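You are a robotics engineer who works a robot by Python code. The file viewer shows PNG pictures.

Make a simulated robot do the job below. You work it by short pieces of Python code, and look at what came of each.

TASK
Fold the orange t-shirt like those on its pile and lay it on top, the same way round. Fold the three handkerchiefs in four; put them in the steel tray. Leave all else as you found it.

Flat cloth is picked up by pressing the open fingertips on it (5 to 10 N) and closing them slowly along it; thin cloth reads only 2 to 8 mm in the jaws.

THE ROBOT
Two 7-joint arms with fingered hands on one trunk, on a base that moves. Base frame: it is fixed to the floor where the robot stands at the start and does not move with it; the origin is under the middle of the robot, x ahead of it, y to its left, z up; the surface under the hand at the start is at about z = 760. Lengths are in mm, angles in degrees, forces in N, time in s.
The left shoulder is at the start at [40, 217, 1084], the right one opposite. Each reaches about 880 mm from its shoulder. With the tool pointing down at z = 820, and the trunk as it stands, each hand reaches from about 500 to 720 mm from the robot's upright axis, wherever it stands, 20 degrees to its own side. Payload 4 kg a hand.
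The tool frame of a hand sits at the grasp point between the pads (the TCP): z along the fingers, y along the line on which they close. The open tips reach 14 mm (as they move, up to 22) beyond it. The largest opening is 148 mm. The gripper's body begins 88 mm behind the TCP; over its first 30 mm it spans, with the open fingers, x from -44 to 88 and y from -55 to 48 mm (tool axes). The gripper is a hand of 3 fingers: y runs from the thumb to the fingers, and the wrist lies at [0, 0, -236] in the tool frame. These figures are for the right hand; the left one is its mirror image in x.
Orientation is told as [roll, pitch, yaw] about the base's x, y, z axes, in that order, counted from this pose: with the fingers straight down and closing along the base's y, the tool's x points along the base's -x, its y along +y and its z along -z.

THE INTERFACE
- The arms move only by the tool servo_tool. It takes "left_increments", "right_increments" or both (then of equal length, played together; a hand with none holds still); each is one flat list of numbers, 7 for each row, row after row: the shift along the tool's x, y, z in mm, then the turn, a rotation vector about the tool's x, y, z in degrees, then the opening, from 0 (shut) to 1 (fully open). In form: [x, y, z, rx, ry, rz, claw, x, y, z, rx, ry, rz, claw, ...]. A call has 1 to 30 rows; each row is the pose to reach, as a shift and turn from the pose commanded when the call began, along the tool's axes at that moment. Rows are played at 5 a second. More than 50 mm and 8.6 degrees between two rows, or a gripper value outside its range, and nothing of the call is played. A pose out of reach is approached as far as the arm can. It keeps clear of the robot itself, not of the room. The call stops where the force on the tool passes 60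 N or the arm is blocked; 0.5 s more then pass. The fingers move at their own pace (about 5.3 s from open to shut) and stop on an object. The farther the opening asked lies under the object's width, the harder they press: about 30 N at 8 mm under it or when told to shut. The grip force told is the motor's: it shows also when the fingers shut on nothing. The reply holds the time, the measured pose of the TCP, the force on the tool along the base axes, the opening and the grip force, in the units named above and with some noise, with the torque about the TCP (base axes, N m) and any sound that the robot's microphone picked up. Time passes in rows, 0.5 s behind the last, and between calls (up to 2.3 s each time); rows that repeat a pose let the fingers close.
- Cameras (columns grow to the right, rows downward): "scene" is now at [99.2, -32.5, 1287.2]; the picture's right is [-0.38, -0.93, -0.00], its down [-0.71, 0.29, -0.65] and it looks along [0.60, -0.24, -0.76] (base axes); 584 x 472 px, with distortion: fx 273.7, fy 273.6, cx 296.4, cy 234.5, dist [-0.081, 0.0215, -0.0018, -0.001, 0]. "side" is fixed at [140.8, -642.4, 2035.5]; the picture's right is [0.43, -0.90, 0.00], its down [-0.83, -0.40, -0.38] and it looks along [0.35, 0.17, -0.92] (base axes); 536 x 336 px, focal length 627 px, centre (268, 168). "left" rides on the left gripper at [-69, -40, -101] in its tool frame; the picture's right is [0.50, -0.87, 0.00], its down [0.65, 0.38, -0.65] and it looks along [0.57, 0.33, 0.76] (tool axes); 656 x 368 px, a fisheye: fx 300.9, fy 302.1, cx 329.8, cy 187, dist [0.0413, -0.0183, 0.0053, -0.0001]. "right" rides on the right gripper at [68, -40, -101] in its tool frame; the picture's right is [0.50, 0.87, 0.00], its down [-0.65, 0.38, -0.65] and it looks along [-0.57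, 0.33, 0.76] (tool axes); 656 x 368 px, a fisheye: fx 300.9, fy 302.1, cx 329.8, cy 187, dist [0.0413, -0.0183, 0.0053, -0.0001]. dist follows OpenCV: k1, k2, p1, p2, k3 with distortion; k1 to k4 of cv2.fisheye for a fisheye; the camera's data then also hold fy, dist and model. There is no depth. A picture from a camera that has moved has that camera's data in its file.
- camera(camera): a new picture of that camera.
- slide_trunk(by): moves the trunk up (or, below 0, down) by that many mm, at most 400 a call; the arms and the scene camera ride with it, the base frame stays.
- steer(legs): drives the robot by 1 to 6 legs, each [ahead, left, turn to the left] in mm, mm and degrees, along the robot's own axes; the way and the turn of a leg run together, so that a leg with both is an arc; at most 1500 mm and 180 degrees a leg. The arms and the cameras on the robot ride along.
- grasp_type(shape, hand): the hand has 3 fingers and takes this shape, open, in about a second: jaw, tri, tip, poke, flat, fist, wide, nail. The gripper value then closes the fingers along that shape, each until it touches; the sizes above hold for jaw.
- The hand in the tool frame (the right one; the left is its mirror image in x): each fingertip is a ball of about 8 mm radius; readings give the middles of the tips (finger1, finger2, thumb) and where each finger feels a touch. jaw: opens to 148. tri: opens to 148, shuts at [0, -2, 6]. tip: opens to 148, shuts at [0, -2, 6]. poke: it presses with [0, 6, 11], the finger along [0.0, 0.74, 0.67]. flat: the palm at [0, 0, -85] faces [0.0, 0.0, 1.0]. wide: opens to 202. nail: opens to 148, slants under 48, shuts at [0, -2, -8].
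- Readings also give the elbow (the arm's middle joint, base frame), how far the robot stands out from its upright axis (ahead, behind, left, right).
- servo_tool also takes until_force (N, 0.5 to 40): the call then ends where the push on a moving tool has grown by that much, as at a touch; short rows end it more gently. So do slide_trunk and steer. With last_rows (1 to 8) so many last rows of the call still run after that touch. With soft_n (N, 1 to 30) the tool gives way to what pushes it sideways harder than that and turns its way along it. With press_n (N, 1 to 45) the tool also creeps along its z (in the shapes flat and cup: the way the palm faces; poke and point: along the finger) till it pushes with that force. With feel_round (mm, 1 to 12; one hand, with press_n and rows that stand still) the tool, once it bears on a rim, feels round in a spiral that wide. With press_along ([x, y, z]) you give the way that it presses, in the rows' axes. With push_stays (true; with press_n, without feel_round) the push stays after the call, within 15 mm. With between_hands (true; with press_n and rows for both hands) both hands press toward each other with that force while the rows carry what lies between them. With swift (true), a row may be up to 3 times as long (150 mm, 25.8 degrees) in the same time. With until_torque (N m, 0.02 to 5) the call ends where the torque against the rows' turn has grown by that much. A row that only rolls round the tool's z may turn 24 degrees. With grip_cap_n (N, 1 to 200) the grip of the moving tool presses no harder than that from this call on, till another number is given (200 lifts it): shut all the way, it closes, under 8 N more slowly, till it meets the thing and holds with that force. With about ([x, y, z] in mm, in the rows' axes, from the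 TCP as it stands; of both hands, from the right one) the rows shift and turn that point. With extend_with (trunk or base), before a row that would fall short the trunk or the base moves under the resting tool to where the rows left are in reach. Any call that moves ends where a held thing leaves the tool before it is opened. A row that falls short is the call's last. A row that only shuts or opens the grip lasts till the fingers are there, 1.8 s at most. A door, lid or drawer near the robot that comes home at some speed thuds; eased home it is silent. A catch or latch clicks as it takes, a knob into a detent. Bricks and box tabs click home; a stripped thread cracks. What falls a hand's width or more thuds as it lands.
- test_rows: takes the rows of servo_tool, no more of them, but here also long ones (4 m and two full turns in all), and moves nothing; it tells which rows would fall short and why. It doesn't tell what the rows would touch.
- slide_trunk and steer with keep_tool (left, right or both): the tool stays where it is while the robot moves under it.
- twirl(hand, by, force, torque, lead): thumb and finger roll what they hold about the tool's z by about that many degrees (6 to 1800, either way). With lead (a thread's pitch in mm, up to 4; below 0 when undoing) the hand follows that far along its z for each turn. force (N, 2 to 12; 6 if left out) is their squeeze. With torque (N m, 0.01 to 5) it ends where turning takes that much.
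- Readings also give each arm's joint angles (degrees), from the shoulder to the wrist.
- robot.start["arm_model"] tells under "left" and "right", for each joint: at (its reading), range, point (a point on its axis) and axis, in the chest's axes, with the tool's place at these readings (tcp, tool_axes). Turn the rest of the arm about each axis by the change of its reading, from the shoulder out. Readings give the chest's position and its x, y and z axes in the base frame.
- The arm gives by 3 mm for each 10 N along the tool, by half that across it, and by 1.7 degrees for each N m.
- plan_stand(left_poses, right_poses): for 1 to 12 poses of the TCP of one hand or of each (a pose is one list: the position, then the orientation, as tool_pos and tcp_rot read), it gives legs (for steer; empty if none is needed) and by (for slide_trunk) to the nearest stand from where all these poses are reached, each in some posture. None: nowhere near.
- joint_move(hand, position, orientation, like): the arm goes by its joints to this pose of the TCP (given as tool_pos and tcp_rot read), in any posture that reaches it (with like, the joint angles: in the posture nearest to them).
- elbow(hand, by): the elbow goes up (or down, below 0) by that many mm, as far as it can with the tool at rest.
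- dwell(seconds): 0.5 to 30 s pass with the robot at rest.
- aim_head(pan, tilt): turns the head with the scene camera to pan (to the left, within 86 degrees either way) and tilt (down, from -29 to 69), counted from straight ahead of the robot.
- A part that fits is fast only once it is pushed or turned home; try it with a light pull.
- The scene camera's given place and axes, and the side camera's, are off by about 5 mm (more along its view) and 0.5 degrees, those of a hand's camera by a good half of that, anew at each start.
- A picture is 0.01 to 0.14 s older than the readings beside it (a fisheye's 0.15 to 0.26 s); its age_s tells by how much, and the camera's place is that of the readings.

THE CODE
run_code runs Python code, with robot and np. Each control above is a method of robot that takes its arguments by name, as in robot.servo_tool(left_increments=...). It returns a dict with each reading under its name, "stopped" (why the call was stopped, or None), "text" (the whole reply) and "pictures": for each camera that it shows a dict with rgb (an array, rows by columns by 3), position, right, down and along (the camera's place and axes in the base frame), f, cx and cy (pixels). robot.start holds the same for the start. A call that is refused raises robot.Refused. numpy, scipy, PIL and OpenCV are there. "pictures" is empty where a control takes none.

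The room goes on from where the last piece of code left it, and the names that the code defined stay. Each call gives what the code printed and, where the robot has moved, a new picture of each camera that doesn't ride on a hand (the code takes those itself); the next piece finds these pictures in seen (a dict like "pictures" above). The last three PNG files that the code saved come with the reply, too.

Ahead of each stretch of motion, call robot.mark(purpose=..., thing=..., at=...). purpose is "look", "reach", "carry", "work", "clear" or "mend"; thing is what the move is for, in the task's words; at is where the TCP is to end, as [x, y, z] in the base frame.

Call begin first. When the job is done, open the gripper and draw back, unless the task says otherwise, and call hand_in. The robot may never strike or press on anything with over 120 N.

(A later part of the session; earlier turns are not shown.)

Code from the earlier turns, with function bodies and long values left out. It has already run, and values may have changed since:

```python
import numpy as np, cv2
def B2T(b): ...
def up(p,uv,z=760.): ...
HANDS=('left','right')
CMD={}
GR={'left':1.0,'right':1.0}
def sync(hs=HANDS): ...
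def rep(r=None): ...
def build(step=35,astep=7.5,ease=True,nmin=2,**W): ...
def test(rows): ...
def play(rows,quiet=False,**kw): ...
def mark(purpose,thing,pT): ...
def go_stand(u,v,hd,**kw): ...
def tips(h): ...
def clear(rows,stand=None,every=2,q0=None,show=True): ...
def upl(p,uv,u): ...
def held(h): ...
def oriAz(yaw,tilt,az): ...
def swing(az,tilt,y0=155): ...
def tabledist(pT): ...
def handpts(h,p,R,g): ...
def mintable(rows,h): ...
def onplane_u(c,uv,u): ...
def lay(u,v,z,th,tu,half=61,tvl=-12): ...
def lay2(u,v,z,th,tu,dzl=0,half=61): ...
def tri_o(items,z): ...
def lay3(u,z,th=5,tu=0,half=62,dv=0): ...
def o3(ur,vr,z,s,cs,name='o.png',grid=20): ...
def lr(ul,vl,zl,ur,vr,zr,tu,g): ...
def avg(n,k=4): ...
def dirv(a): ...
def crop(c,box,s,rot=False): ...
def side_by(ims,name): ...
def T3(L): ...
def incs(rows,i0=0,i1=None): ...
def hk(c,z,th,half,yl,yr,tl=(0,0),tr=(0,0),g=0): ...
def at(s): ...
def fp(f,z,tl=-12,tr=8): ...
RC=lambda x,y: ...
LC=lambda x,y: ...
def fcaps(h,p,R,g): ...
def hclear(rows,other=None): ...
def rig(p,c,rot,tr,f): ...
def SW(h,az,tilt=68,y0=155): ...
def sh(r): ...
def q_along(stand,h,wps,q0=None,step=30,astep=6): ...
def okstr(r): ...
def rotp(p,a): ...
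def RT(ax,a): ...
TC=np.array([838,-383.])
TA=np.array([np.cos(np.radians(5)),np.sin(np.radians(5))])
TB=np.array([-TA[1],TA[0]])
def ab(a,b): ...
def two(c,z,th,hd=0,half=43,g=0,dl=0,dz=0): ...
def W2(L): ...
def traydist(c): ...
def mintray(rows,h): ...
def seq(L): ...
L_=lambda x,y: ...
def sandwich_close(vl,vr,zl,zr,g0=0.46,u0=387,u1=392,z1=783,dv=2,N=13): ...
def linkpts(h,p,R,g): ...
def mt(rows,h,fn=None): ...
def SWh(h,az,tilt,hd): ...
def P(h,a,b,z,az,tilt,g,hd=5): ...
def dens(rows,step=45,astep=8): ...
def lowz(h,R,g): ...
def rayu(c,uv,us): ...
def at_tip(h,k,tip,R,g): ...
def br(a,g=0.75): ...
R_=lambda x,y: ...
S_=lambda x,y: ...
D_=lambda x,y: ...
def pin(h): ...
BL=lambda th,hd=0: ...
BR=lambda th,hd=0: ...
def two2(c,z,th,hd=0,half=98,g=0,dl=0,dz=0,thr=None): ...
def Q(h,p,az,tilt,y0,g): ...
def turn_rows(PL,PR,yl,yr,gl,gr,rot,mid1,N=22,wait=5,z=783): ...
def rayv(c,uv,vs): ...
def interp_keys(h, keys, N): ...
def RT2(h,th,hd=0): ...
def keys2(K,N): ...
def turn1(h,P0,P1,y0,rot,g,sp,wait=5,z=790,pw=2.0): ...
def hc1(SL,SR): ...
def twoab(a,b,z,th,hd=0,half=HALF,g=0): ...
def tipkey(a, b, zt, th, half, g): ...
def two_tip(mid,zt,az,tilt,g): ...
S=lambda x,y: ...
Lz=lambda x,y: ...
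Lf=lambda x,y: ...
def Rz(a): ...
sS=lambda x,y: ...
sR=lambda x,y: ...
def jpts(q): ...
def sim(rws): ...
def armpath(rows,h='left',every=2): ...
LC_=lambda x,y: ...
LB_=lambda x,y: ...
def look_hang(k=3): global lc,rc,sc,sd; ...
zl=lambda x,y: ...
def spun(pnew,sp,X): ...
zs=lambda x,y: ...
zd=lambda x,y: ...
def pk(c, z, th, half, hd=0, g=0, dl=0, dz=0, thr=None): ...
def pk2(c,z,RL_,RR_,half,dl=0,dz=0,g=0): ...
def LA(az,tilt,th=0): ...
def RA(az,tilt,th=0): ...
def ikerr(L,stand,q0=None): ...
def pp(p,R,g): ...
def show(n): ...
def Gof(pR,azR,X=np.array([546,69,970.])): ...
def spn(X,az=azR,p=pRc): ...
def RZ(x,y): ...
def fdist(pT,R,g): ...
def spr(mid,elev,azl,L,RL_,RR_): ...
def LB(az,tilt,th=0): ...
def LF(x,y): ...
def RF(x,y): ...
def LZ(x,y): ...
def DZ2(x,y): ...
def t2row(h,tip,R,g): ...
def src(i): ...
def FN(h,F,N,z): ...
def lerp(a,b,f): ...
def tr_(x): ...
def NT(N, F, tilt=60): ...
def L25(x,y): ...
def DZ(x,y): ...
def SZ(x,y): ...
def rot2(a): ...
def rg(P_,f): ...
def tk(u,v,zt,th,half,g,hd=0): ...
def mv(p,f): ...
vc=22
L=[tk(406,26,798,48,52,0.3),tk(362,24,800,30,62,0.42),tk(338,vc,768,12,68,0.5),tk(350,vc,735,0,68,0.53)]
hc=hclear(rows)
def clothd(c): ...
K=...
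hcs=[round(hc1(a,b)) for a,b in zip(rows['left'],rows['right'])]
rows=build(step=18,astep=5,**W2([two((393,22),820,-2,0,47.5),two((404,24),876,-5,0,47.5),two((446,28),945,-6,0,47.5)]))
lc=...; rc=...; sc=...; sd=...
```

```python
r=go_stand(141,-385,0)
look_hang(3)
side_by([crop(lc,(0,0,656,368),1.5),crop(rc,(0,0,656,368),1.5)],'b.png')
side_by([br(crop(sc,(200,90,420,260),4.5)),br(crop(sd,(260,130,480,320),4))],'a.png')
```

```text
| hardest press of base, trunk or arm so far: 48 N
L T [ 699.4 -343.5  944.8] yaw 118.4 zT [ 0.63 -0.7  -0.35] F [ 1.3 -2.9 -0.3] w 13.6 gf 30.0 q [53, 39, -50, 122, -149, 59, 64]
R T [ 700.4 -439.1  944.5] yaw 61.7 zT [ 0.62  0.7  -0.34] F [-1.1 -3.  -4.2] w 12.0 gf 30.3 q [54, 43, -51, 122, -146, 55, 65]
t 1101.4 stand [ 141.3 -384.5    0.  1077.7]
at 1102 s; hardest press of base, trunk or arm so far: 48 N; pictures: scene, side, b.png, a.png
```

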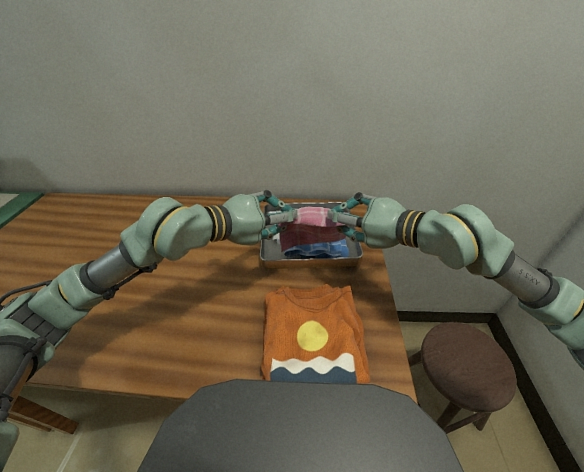

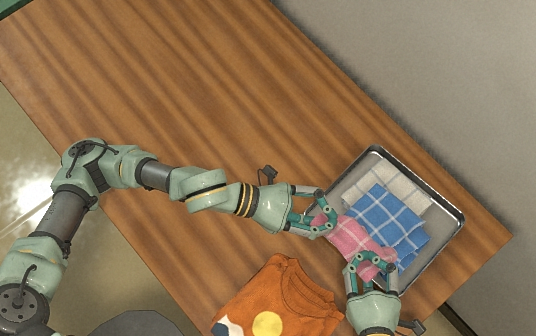

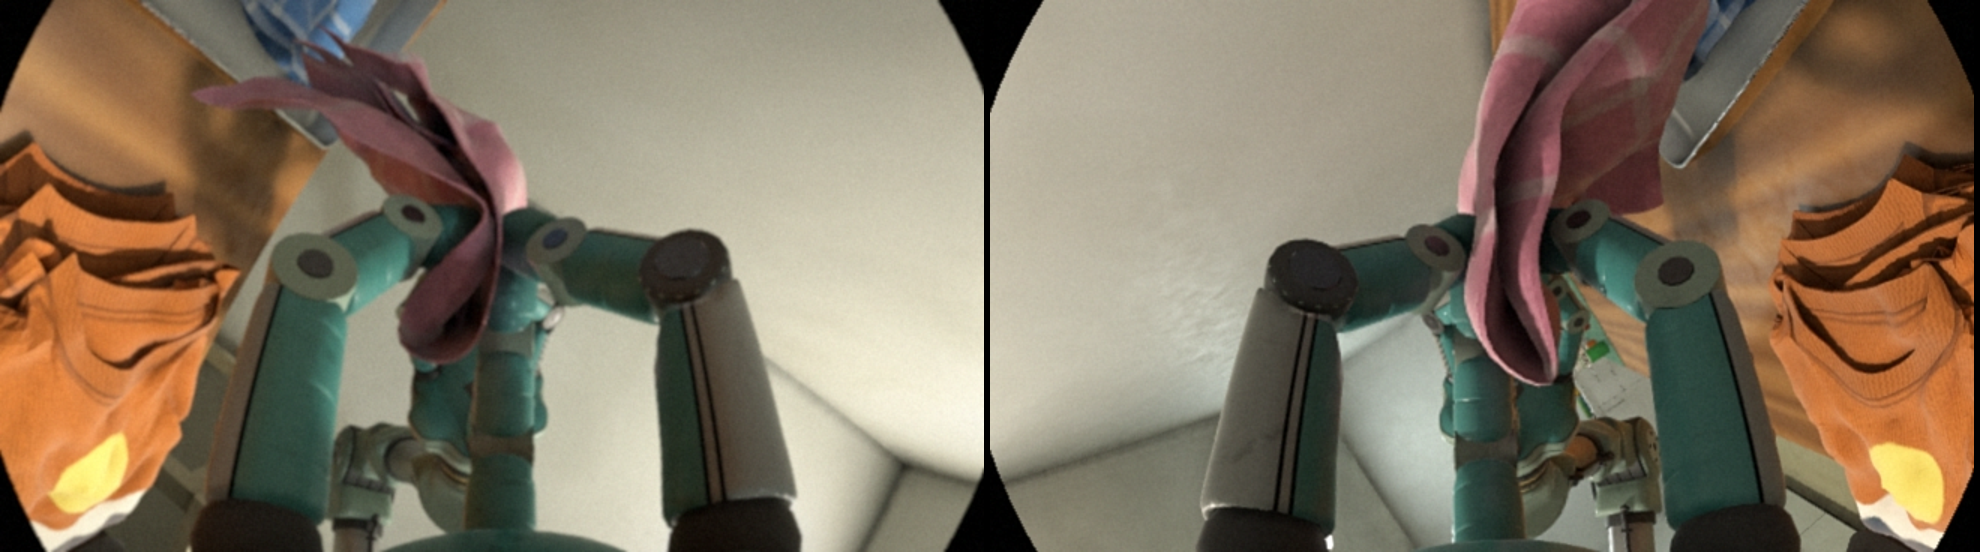

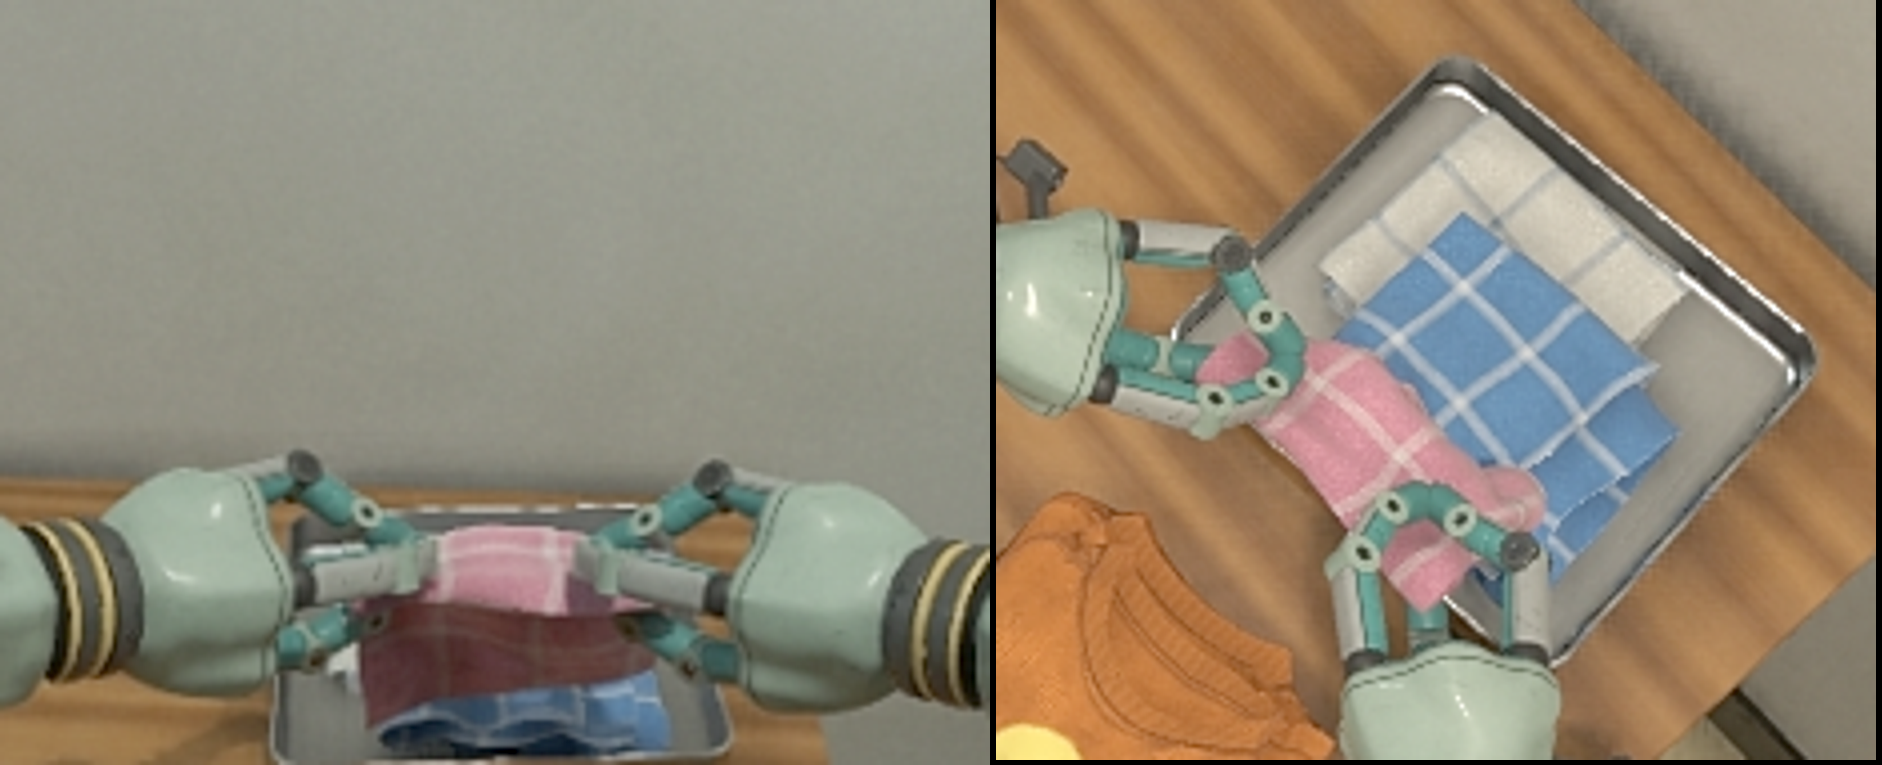

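```python
def SZ(x,y): return (200+x/4.5-0.5,90+y/4.5-0.5)
def DZ(x,y): return (260+(x-996)/4-0.5,130+y/4-0.5)
print('low corner',T3([(lc,LF(195,96)),(sc,SZ(368,728))]), T3([(lc,LF(195,96)),(rc,RF(1662,205))]))
for xy in [(195,96),(250,80),(330,105),(420,150),(480,195),(303,58),(300,40),(323,28),(415,55)]: print(xy,rayv(lc,LF(*xy),(-315,-340)))
print('right bottom',T3([(sc,SZ(655,660)),(sd,DZ(1512,545))]))
def toab(p): d=np.array(p[:2])-TC; return np.array([d@TA,d@TB]).round()
for nm,xy,z in [('blue far L',(1462,212),785),('blue far R',(1657,365),785),('blue R2',(1676,432),772),('white far L',(1492,112),775),('white far R',(1688,285),775),('white near L',(1320,265),775)]:
    p=up(sd,DZ(*xy),z)[0]; print(nm,p,toab(p))
print(toab(pin('left')),toab(pin('right')))
```

```text
low corner (array([ 689., -321.,  845.]), [2.3, 2.3]) (array([ 690., -326.,  843.]), [0.8, 0.8])
(195, 96) [[690.0, -315.0, 853.0], [693.0, -340.0, 829.0]]
(250, 80) [[701.0, -315.0, 867.0], [707.0, -340.0, 846.0]]
(330, 105) [[706.0, -315.0, 892.0], [712.0, -340.0, 878.0]]
(420, 150) [[707.0, -315.0, 918.0], [714.0, -340.0, 911.0]]
(480, 195) [[705.0, -315.0, 936.0], [712.0, -340.0, 933.0]]
(303, 58) [[714.0, -315.0, 876.0], [722.0, -340.0, 858.0]]
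(300, 40) [[718.0, -315.0, 872.0], [727.0, -340.0, 852.0]]
(323, 28) [[724.0, -315.0, 875.0], [734.0, -340.0, 856.0]]
(415, 55) [[728.0, -315.0, 902.0], [740.0, -340.0, 891.0]]
right bottom (array([ 752., -467.,  841.]), [2.7, 2.7])
blue far L [ 879. -316.  785.] [47. 63.]
blue far R [ 896. -444.  785.] [ 52. -66.]
blue R2 [ 882. -475.  772.] [ 36. -95.]
white far L [ 937. -283.  775.] [107.  91.]
white far R [ 945. -423.  775.] [103. -49.]
white near L [ 804. -286.  775.] [-25. 100.]
[-131.   47.] [-138.  -40.]
at 1102 s; hardest press of base, trunk or arm so far: 48 N; pictures: none, as the robot has not moved
```

```python
sync(); GR['left']=GR['right']=0
def T2(a,b,z,th,hd=4,half=47.5,g=0): return two(ab(a,b),z,th,hd,half,g)
L1=[T2(-30,-6,935,-10,2),T2(62,-12,905,-14,4),T2(80,-12,878,-14,4)]
L2=[T2(50,-10,873,-12),T2(20,-6,860,-8),T2(-10,-2,836,0),T2(-33,0,817,8)]
rowsA=build(step=20,astep=5,**W2(L1)); print(len(rowsA['left'])); test(rowsA); clear(rowsA); print(mt(rowsA,'left'),'|',mt(rowsA,'right'))
allr=build(step=22,astep=5,**W2(L1+L2)); test(allr); clear(allr); print(mt(allr,'left'),'|',mt(allr,'right')); armpath(allr,every=4); armpath(allr,'right',every=4)
```

```text
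15
test 15 rows: every row is in reach
clearance (50, 14, 'palm', 'palm') ik err 0.4 {'left': [62, 20, -56, 62, -105, 27, 15], 'right': [63, 18, -51, 49, -82, 40, -21]}
k1:128 k1:123 k1:119 k1:116 k1:115 k1:116 k1:113 k1:111 k1:107 k1:102 k1:96 k1:89 body:78 body:66 body:59 | d1:132 k1:127 k1:120 k1:116 k1:114 k1:114 k1:111 k1:107 k1:102 k1:96 k1:89 k1:81 k1:70 k1:58 k1:52
test 20 rows: every row is in reach
clearance (50, 18, 'palm', 'palm') ik err 0.4 {'left': [55, 31, -59, 88, -128, 44, 51], 'right': [62, 33, -67, 80, -100, 39, 29]}
k1:127 k1:122 k1:118 k1:116 k1:116 k1:114 k1:111 k1:107 k1:101 k1:94 k1:86 body:66 body:58 body:57 p1:51 p1:43 p1:33 p1:25 p1:21 p1:19 | d1:132 k1:126 k1:119 k1:115 k1:114 k1:112 k1:108 k1:103 k1:96 k1:87 k1:78 k1:59 k1:51 k1:49 k1:45 k1:39 p1:31 p1:25 p1:21 p1:20
elbow/wrist [([433, 44, 914], [558, -180, 1026], np.float64(0.2)), ([456, 16, 918], [627, -184, 1011], np.float64(0.0)), ([482, -22, 926], [700, -187, 985], np.float64(0.1)), ([495, -58, 923], [742, -187, 937], np.float64(0.1)), ([462, -10, 902], [679, -184, 933], np.float64(0.0)), ([456, -1, 901], [667, -183, 931], np.float64(0.1))]
[  55.   31.  -58.   88. -128.   45.   50.]
elbow/wrist [([424, -829, 927], [561, -605, 1025], np.float64(0.4)), ([452, -803, 938], [639, -608, 1011], np.float64(0.0)), ([486, -754, 945], [724, -611, 985], np.float64(0.1)), ([505, -694, 933], [771, -611, 937], np.float64(0.0)), ([474, -760, 926], [708, -608, 933], np.float64(0.0)), ([470, -770, 931], [697, -606, 931], np.float64(0.1))]
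[  60.   32.  -65.   80. -102.   41.   29.]
at 1102 s; hardest press of base, trunk or arm so far: 48 N; pictures: scene, side
```

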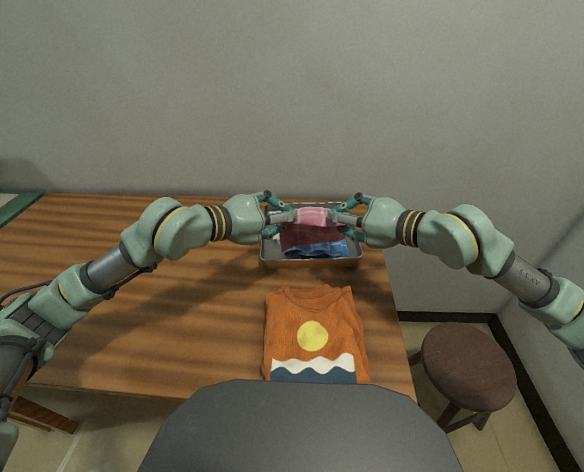

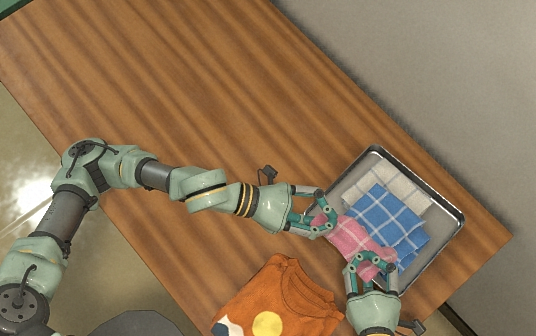

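```python
rows=build(step=17,astep=5,**W2(L1+L2[:2]))
print(len(rows['left']))
mark('carry','pink handkerchief',list(ab(-33,47))+[817])
r=play(rows)
look_hang(2)
side_by([crop(lc,(0,0,656,368),1.5),crop(rc,(0,0,656,368),1.5)],'b.png')
side_by([br(crop(sc,(230,140,400,280),5)),br(crop(sd,(290,120,490,310),4))],'a.png')
```

```text
20
  | left joints allow a turn about the tool's z of: [290.0, -190.0]
  | right joints allow a turn about the tool's z of: [200.0, -180.0]
  | hardest press of base, trunk or arm so far: 48 N
L T [ 856.  -339.6  860. ] yaw 123.1 zT [ 0.69 -0.65 -0.32] F [ 1.9 -2.2  0.5] w 13.6 gf 29.9 q [55, 27, -54, 82, -129, 35, 40]
R T [ 862.2 -434.3  860.3] yaw 64.7 zT [ 0.59  0.74 -0.32] F [-0.9 -3.1 -5.1] w 11.9 gf 29.9 q [59, 28, -57, 74, -99, 34, 12]
t 1106.5 stand [ 141.3 -384.5    0.  1076.9]
at 1107 s; hardest press of base, trunk or arm so far: 48 N; pictures: scene, side, b.png, a.png
```

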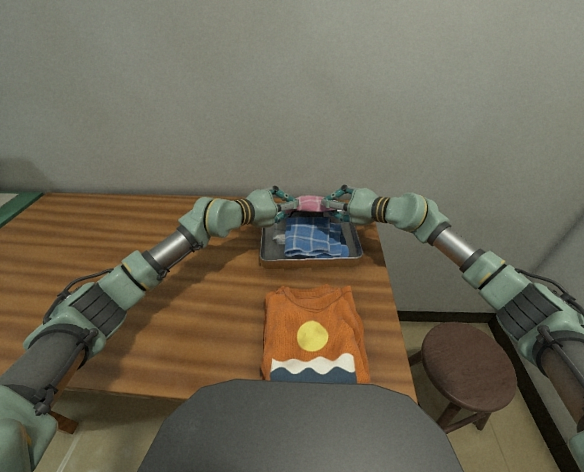

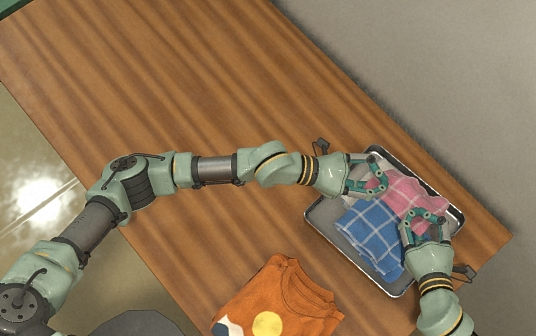

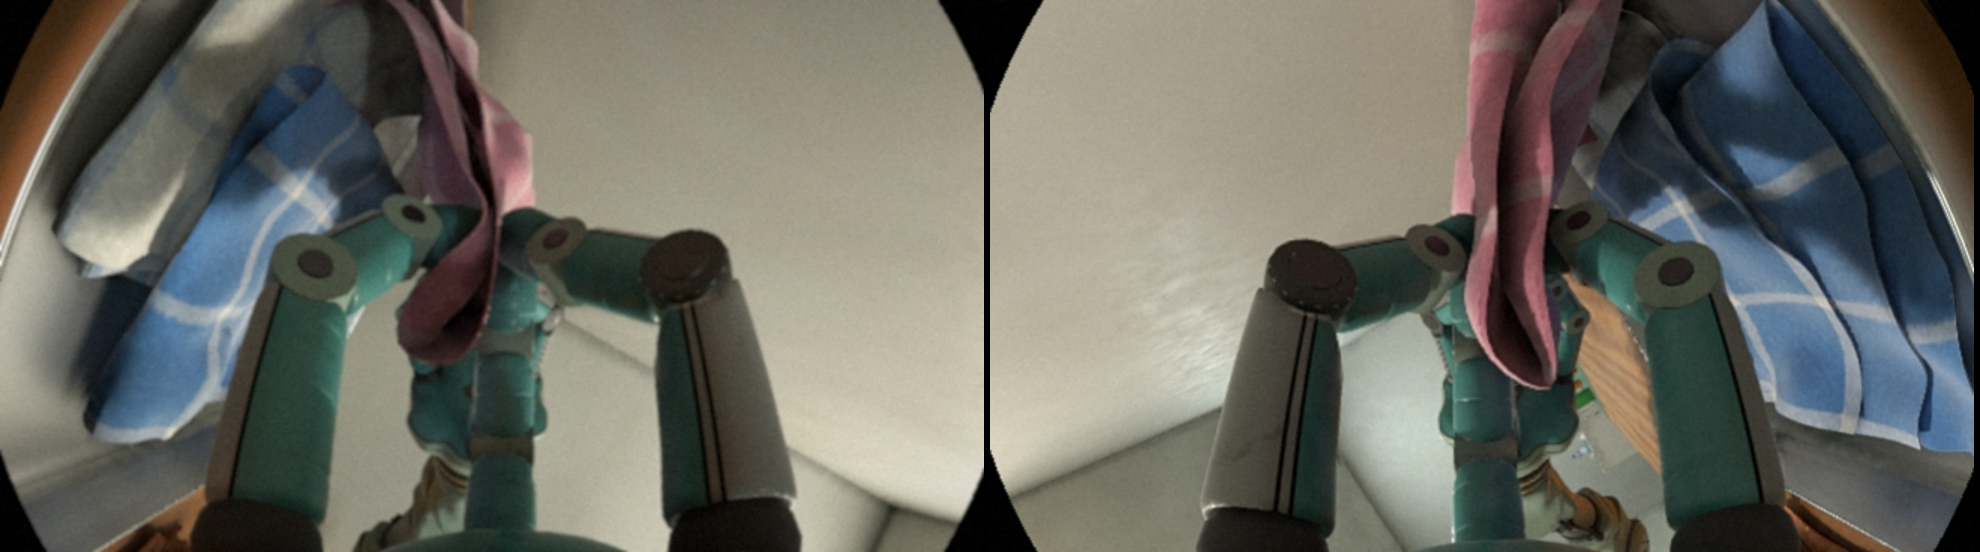

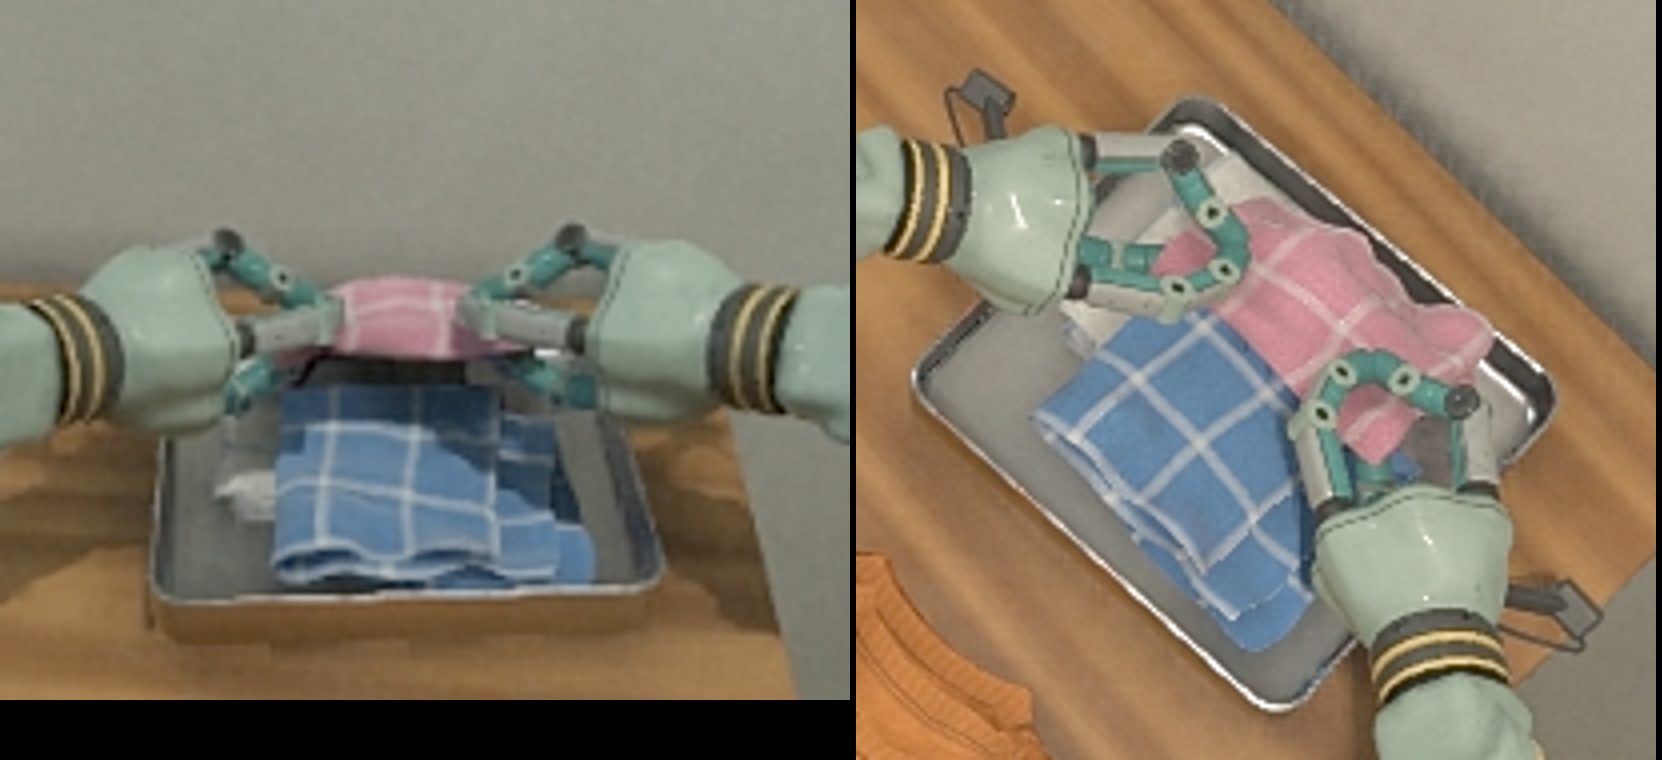

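```python
lc=avg('left',5); rc=avg('right',5); sc=avg('scene',6)
side_by([br(crop(lc,(190,0,350,130),6),0.5),br(crop(rc,(350,0,480,150),6),0.5)],'b.png')
side_by([br(crop(sc,(270,195,350,235),14),0.5)],'a.png')
```

```text
at 1107 s; hardest press of base, trunk or arm so far: 48 N; pictures: b.png, a.png
```

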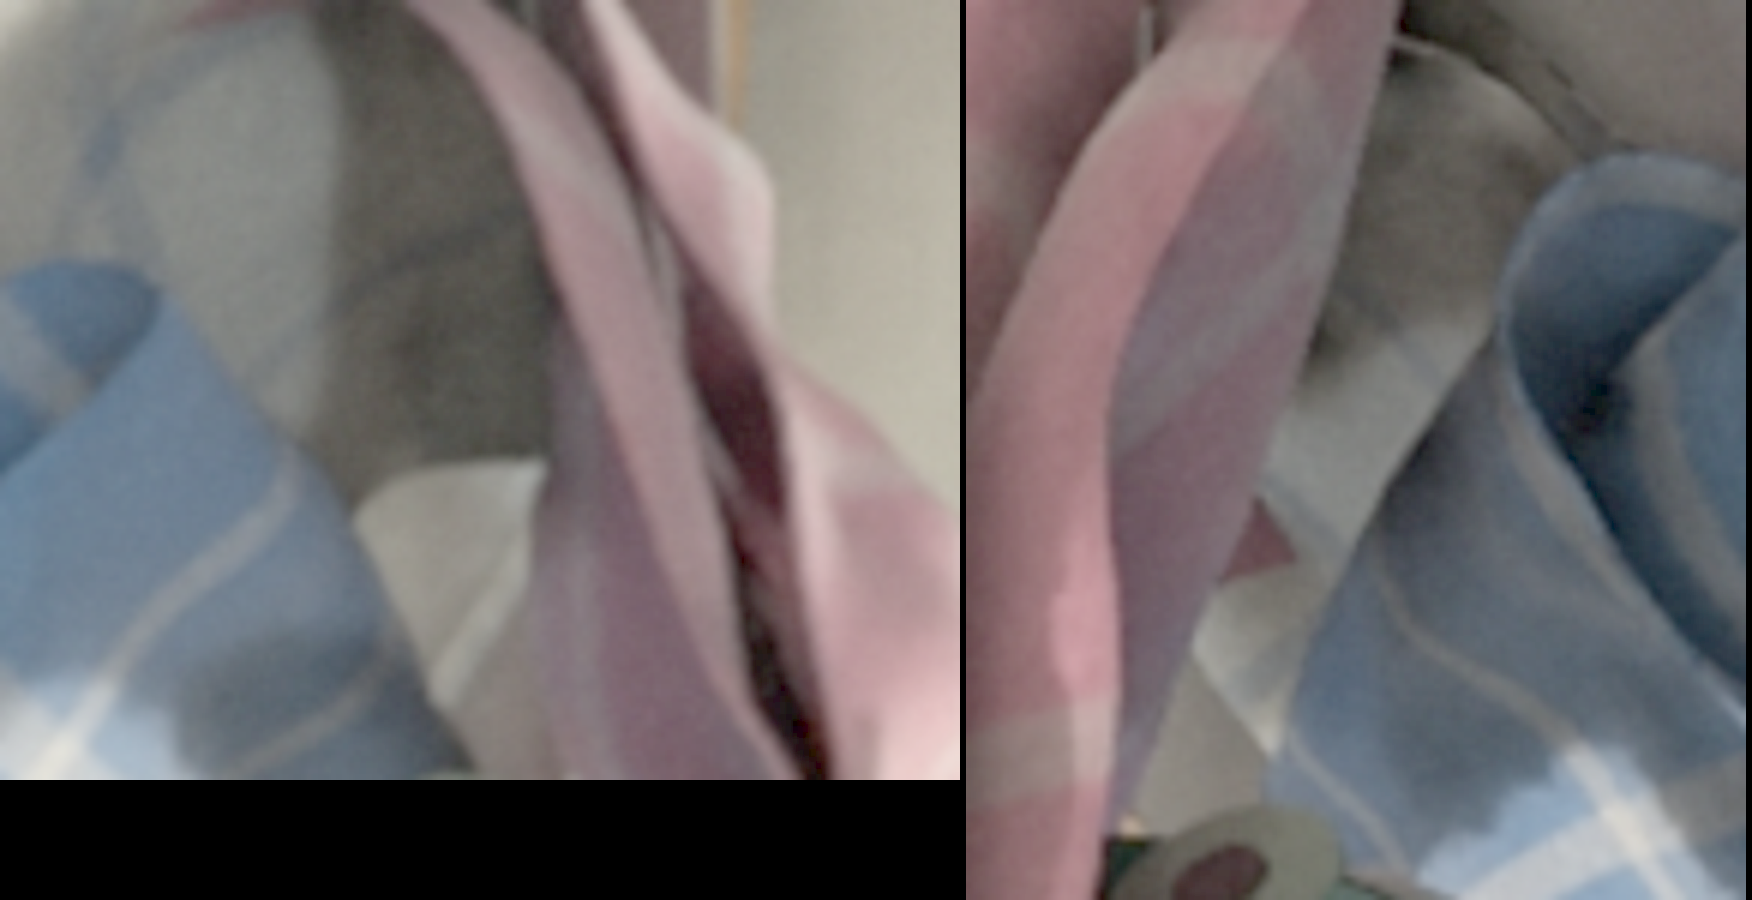

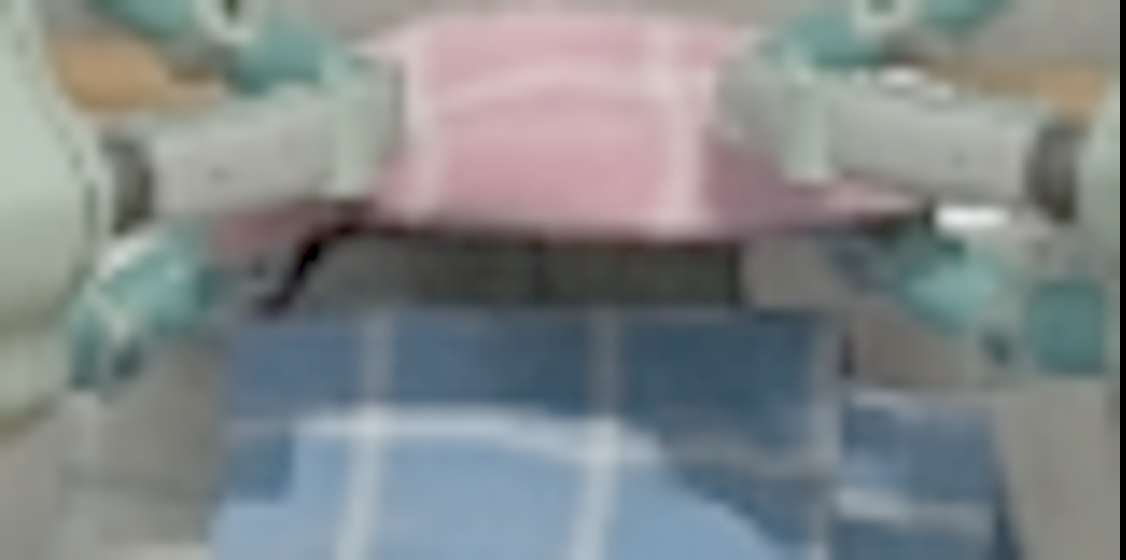

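```python
p,e=T3([(lc,(218.2,4.2)),(rc,(404.8,93.2))]); print(p,e,toab(p), T3([(lc,(218.2,4.2)),(sc,(270+255/14-.5,195+312/14-.5))]))
print('pinch',pin('left').round(),toab(pin('left')))
for xy in [(410,0),(470,80),(540,250),(620,470),(700,660),(300,5)]: print(xy,rayv(lc,(190+xy[0]/6-.5,xy[1]/6-.5),(-312,-325)))
print('blue far L top',T3([(lc,(190+160/6,290/6)),(sc,(270+228/14-.5,195+312/14-.5))]))
print('blue far R top',T3([(rc,(350+(1520-966)/6,330/6)),(sc,(270+835/14-.5,195+315/14-.5))]))
```

```text
[ 898. -327.  773.] [1.1, 1.1] [65. 51.] (array([ 892., -317.,  782.]), [0.3, 0.3])
pinch [ 860. -344.  858.] [25. 37.]
(410, 0) [[899.0, -312.0, 800.0], [908.0, -325.0, 791.0]]
(470, 80) [[895.0, -312.0, 808.0], [903.0, -325.0, 800.0]]
(540, 250) [[885.0, -312.0, 820.0], [892.0, -325.0, 814.0]]
(620, 470) [[873.0, -312.0, 833.0], [879.0, -325.0, 829.0]]
(700, 660) [[865.0, -312.0, 844.0], [870.0, -325.0, 841.0]]
(300, 5) [[895.0, -312.0, 793.0], [904.0, -325.0, 784.0]]
blue far L top (array([ 871., -313.,  799.]), [0.4, 0.4])
blue far R top (array([ 885., -439.,  791.]), [1.4, 1.4])
at 1107 s; hardest press of base, trunk or arm so far: 48 N; pictures: none, as the robot has not moved
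```

```python
sync(); GR['left']=GR['right']=0
L3=[T2(-6,-3,857,-4),T2(-32,-1,845,2),T2(-46,0,818,9)]
rows=build(step=10,astep=5,**W2(L3)); print(len(rows['left'])); print(mt(rows,'left'),'|',mt(rows,'right'))
if test(rows):
    r=play(rows)
look_hang(2); lc=avg('left',4); rc=avg('right',4)
side_by([br(crop(lc,(0,0,656,368),1.5)),br(crop(rc,(0,0,656,368),1.5))],'b.png')
side_by([br(crop(sc,(230,140,400,280),5)),br(crop(sd,(290,120,490,310),4))],'a.png')
print(tips('left').round(),tips('right').round())
```

```text
11
p1:47 p1:47 p1:46 k1:46 k1:44 k1:41 k1:38 p1:34 p1:27 p1:22 p1:20 | k1:43 k1:43 k1:43 k1:43 k1:42 k1:40 k1:37 p1:34 k1:28 p1:22 p1:19
test 11 rows: every row is in reach
  | left joints allow a turn about the tool's z of: [310.0, -160.0]
  | right joints allow a turn about the tool's z of: [180.0, -200.0]
  | hardest press of base, trunk or arm so far: 48 N
L T [ 787.8 -339.5  818.1] yaw 119.1 zT [ 0.56 -0.66 -0.5 ] F [ 0.8 -2.8  0.2] w 13.6 gf 30.2 q [53, 31, -56, 93, -132, 49, 53]
R T [ 795.1 -434.8  818. ] yaw 69.0 zT [ 0.46  0.74 -0.49] F [-1.5 -2.3 -4.7] w 11.9 gf 29.6 q [59, 34, -63, 85, -107, 43, 33]
t 1109.3 stand [ 141.3 -384.5    0.  1077.8]
[[ 785. -339.  808.]
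 [ 789. -345.  822.]
 [ 796. -337.  819.]] [[ 792. -434.  808.]
 [ 796. -430.  823.]
 [ 802. -435.  819.]]
at 1109 s; hardest press of base, trunk or arm so far: 48 N; pictures: scene, side, b.png, a.png
```

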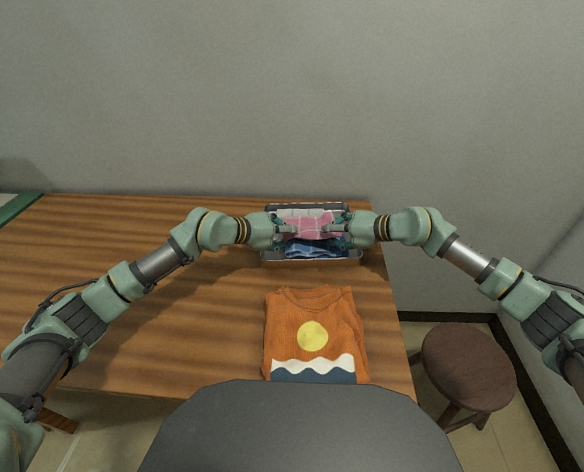

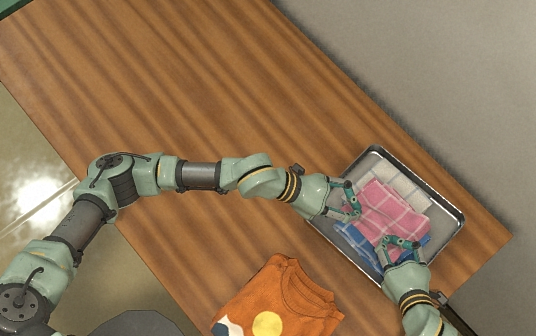

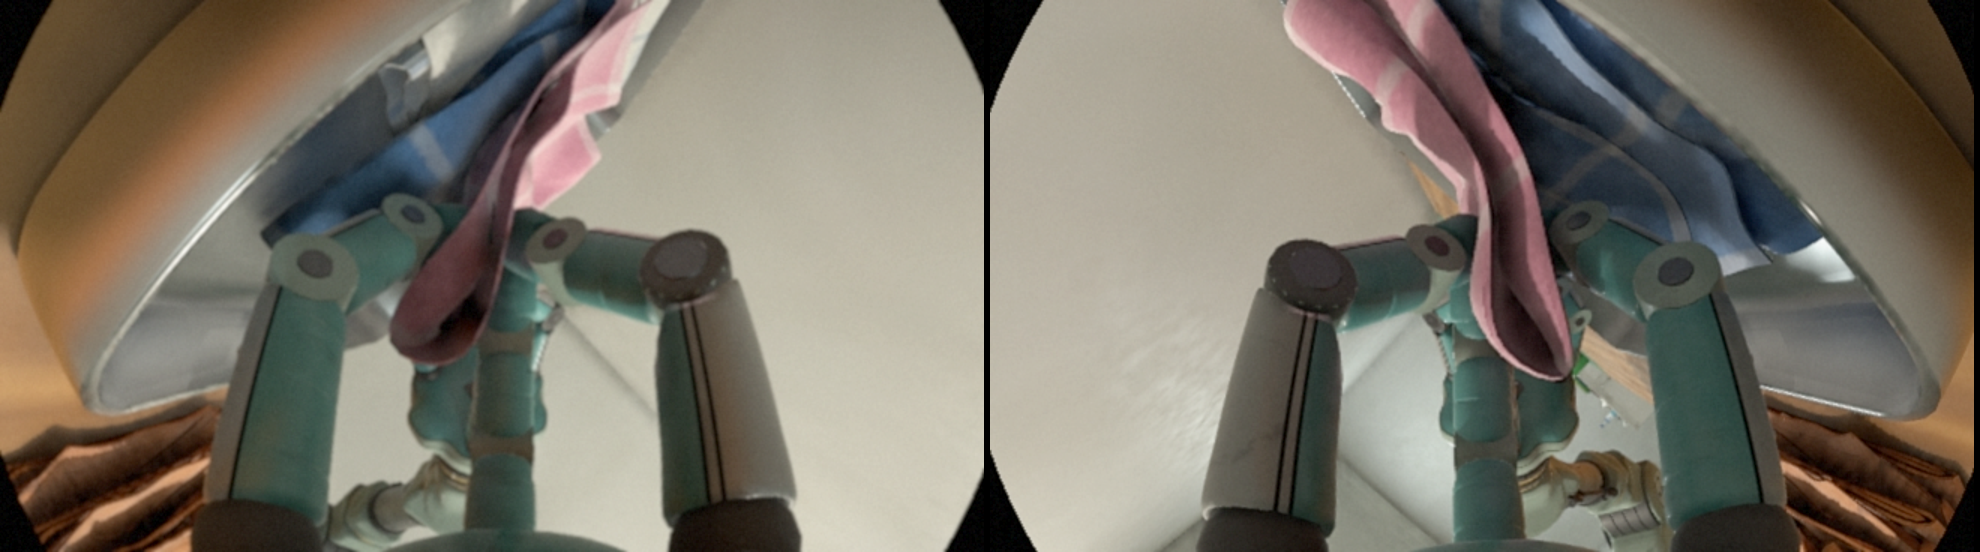

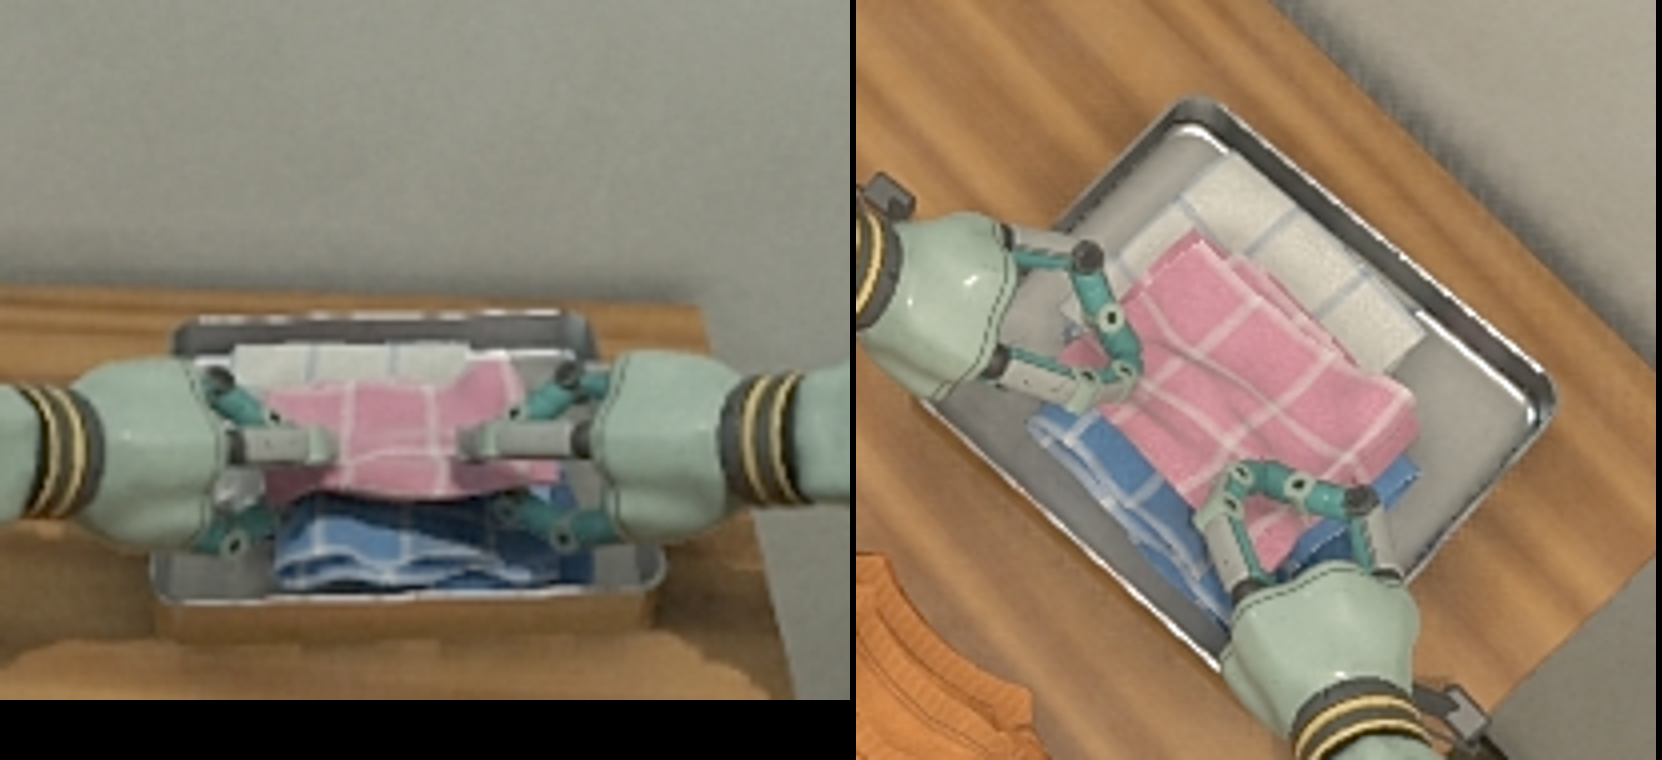

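```python
sync(); GR['left']=GR['right']=0
def tka(a,b,zt,th,half,g,hd=4):
    out=[]
    for h,s in (('left',1),('right',-1)):
        R=RT2(h,th,hd); t=np.array(list(ab(a,b+s*half))+[zt]); out.append((list(at_tip(h,'t1',t,R,g)),R,g))
    return tuple(out)
print([toab(linkpts(h,*CMD[h],0)['t1'][0]).tolist()+[linkpts(h,*CMD[h],0)['t1'][0][2].round()] for h in HANDS])
K=[(3,tka(-46,0,805,12,47,0.11)),(5,tka(-46,0,803,14,52,0.18)),(7,tka(-46,0,802.5,16,65,0.24)),(9,tka(-46,0,803,18,81,0.26)),(11,tka(-47,0,804,20,96,0.27)),(12,tka(-48,0,808,20,102,0.28)),(14,tka(-50,0,832,20,112,0.3)),(17,tka(-60,0,890,20,130,0.35)),(19,tka(-75,0,920,20,140,0.4))]
rows=keys2(K,19)
hcs=[round(hc1(a,b)) for a,b in zip(rows['left'],rows['right'])]; print(hcs); clear(rows); print(mt(rows,'left')); print(mt(rows,'right'))
if min(hcs)>=4 and test(rows):
    mark('clear','pink handkerchief',B2T(rows['left'][-1][0]))
    r=play(rows)
    look_hang(4)
    side_by([br(crop(lc,(0,0,656,368),1.5)),br(crop(rc,(0,0,656,368),1.5))],'b.png')
    side_by([br(crop(sc,(240,160,390,280),6)),br(crop(sd,(290,130,480,310),4.5))],'a.png')
```

```text
[[-46.0, 46.0, np.float64(808.0)], [-47.0, -46.0, np.float64(808.0)]]
[47, 44, 41, 41, 40, 49, 57, 72, 86, 100, 115, 125, 134, 142, 152, 161, 171, 177, 183]
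clearance (47, 2, 'palm', 'palm') ik err 0.5 {'left': [69, 42, -54, 94, -114, 69, 48], 'right': [76, 42, -63, 80, -95, 68, 27]}
p1:21 p1:22 p1:23 k1:22 k1:21 k1:16 k1:13 k1:10 k1:10 k1:13 d1:9 d1:10 d1:22 d1:34 t1:53 t1:72 t1:91 t1:106 t1:122
k1:20 k1:21 k1:22 k1:23 k1:22 k1:17 k1:14 k1:10 k1:10 k1:12 d1:9 d1:10 d1:22 d1:34 t1:53 t1:72 t1:91 t1:106 t1:122
test 19 rows: every row is in reach
  | left joints allow a turn about the tool's z of: [220.0, -160.0]
  | right joints allow a turn about the tool's z of: [150.0, -200.0]
  | hardest press of base, trunk or arm so far: 48 N
L T [ 769.4 -255.7  952.3] yaw 117.8 zT [ 0.46 -0.67 -0.58] F [ 0.9 -0.8 -0.5] w 58.6 gf 0.1 q [68, 43, -53, 96, -113, 69, 48]
R T [ 794.2 -519.5  952.8] yaw 70.3 zT [ 0.36  0.73 -0.59] F [-1.3 -2.5 -4.1] w 57.8 gf 0.0 q [76, 42, -63, 81, -95, 68, 28]
t 1113.5 stand [ 141.3 -384.5    0.  1077.8]
at 1114 s; hardest press of base, trunk or arm so far: 48 N; pictures: scene, side, b.png, a.png
```

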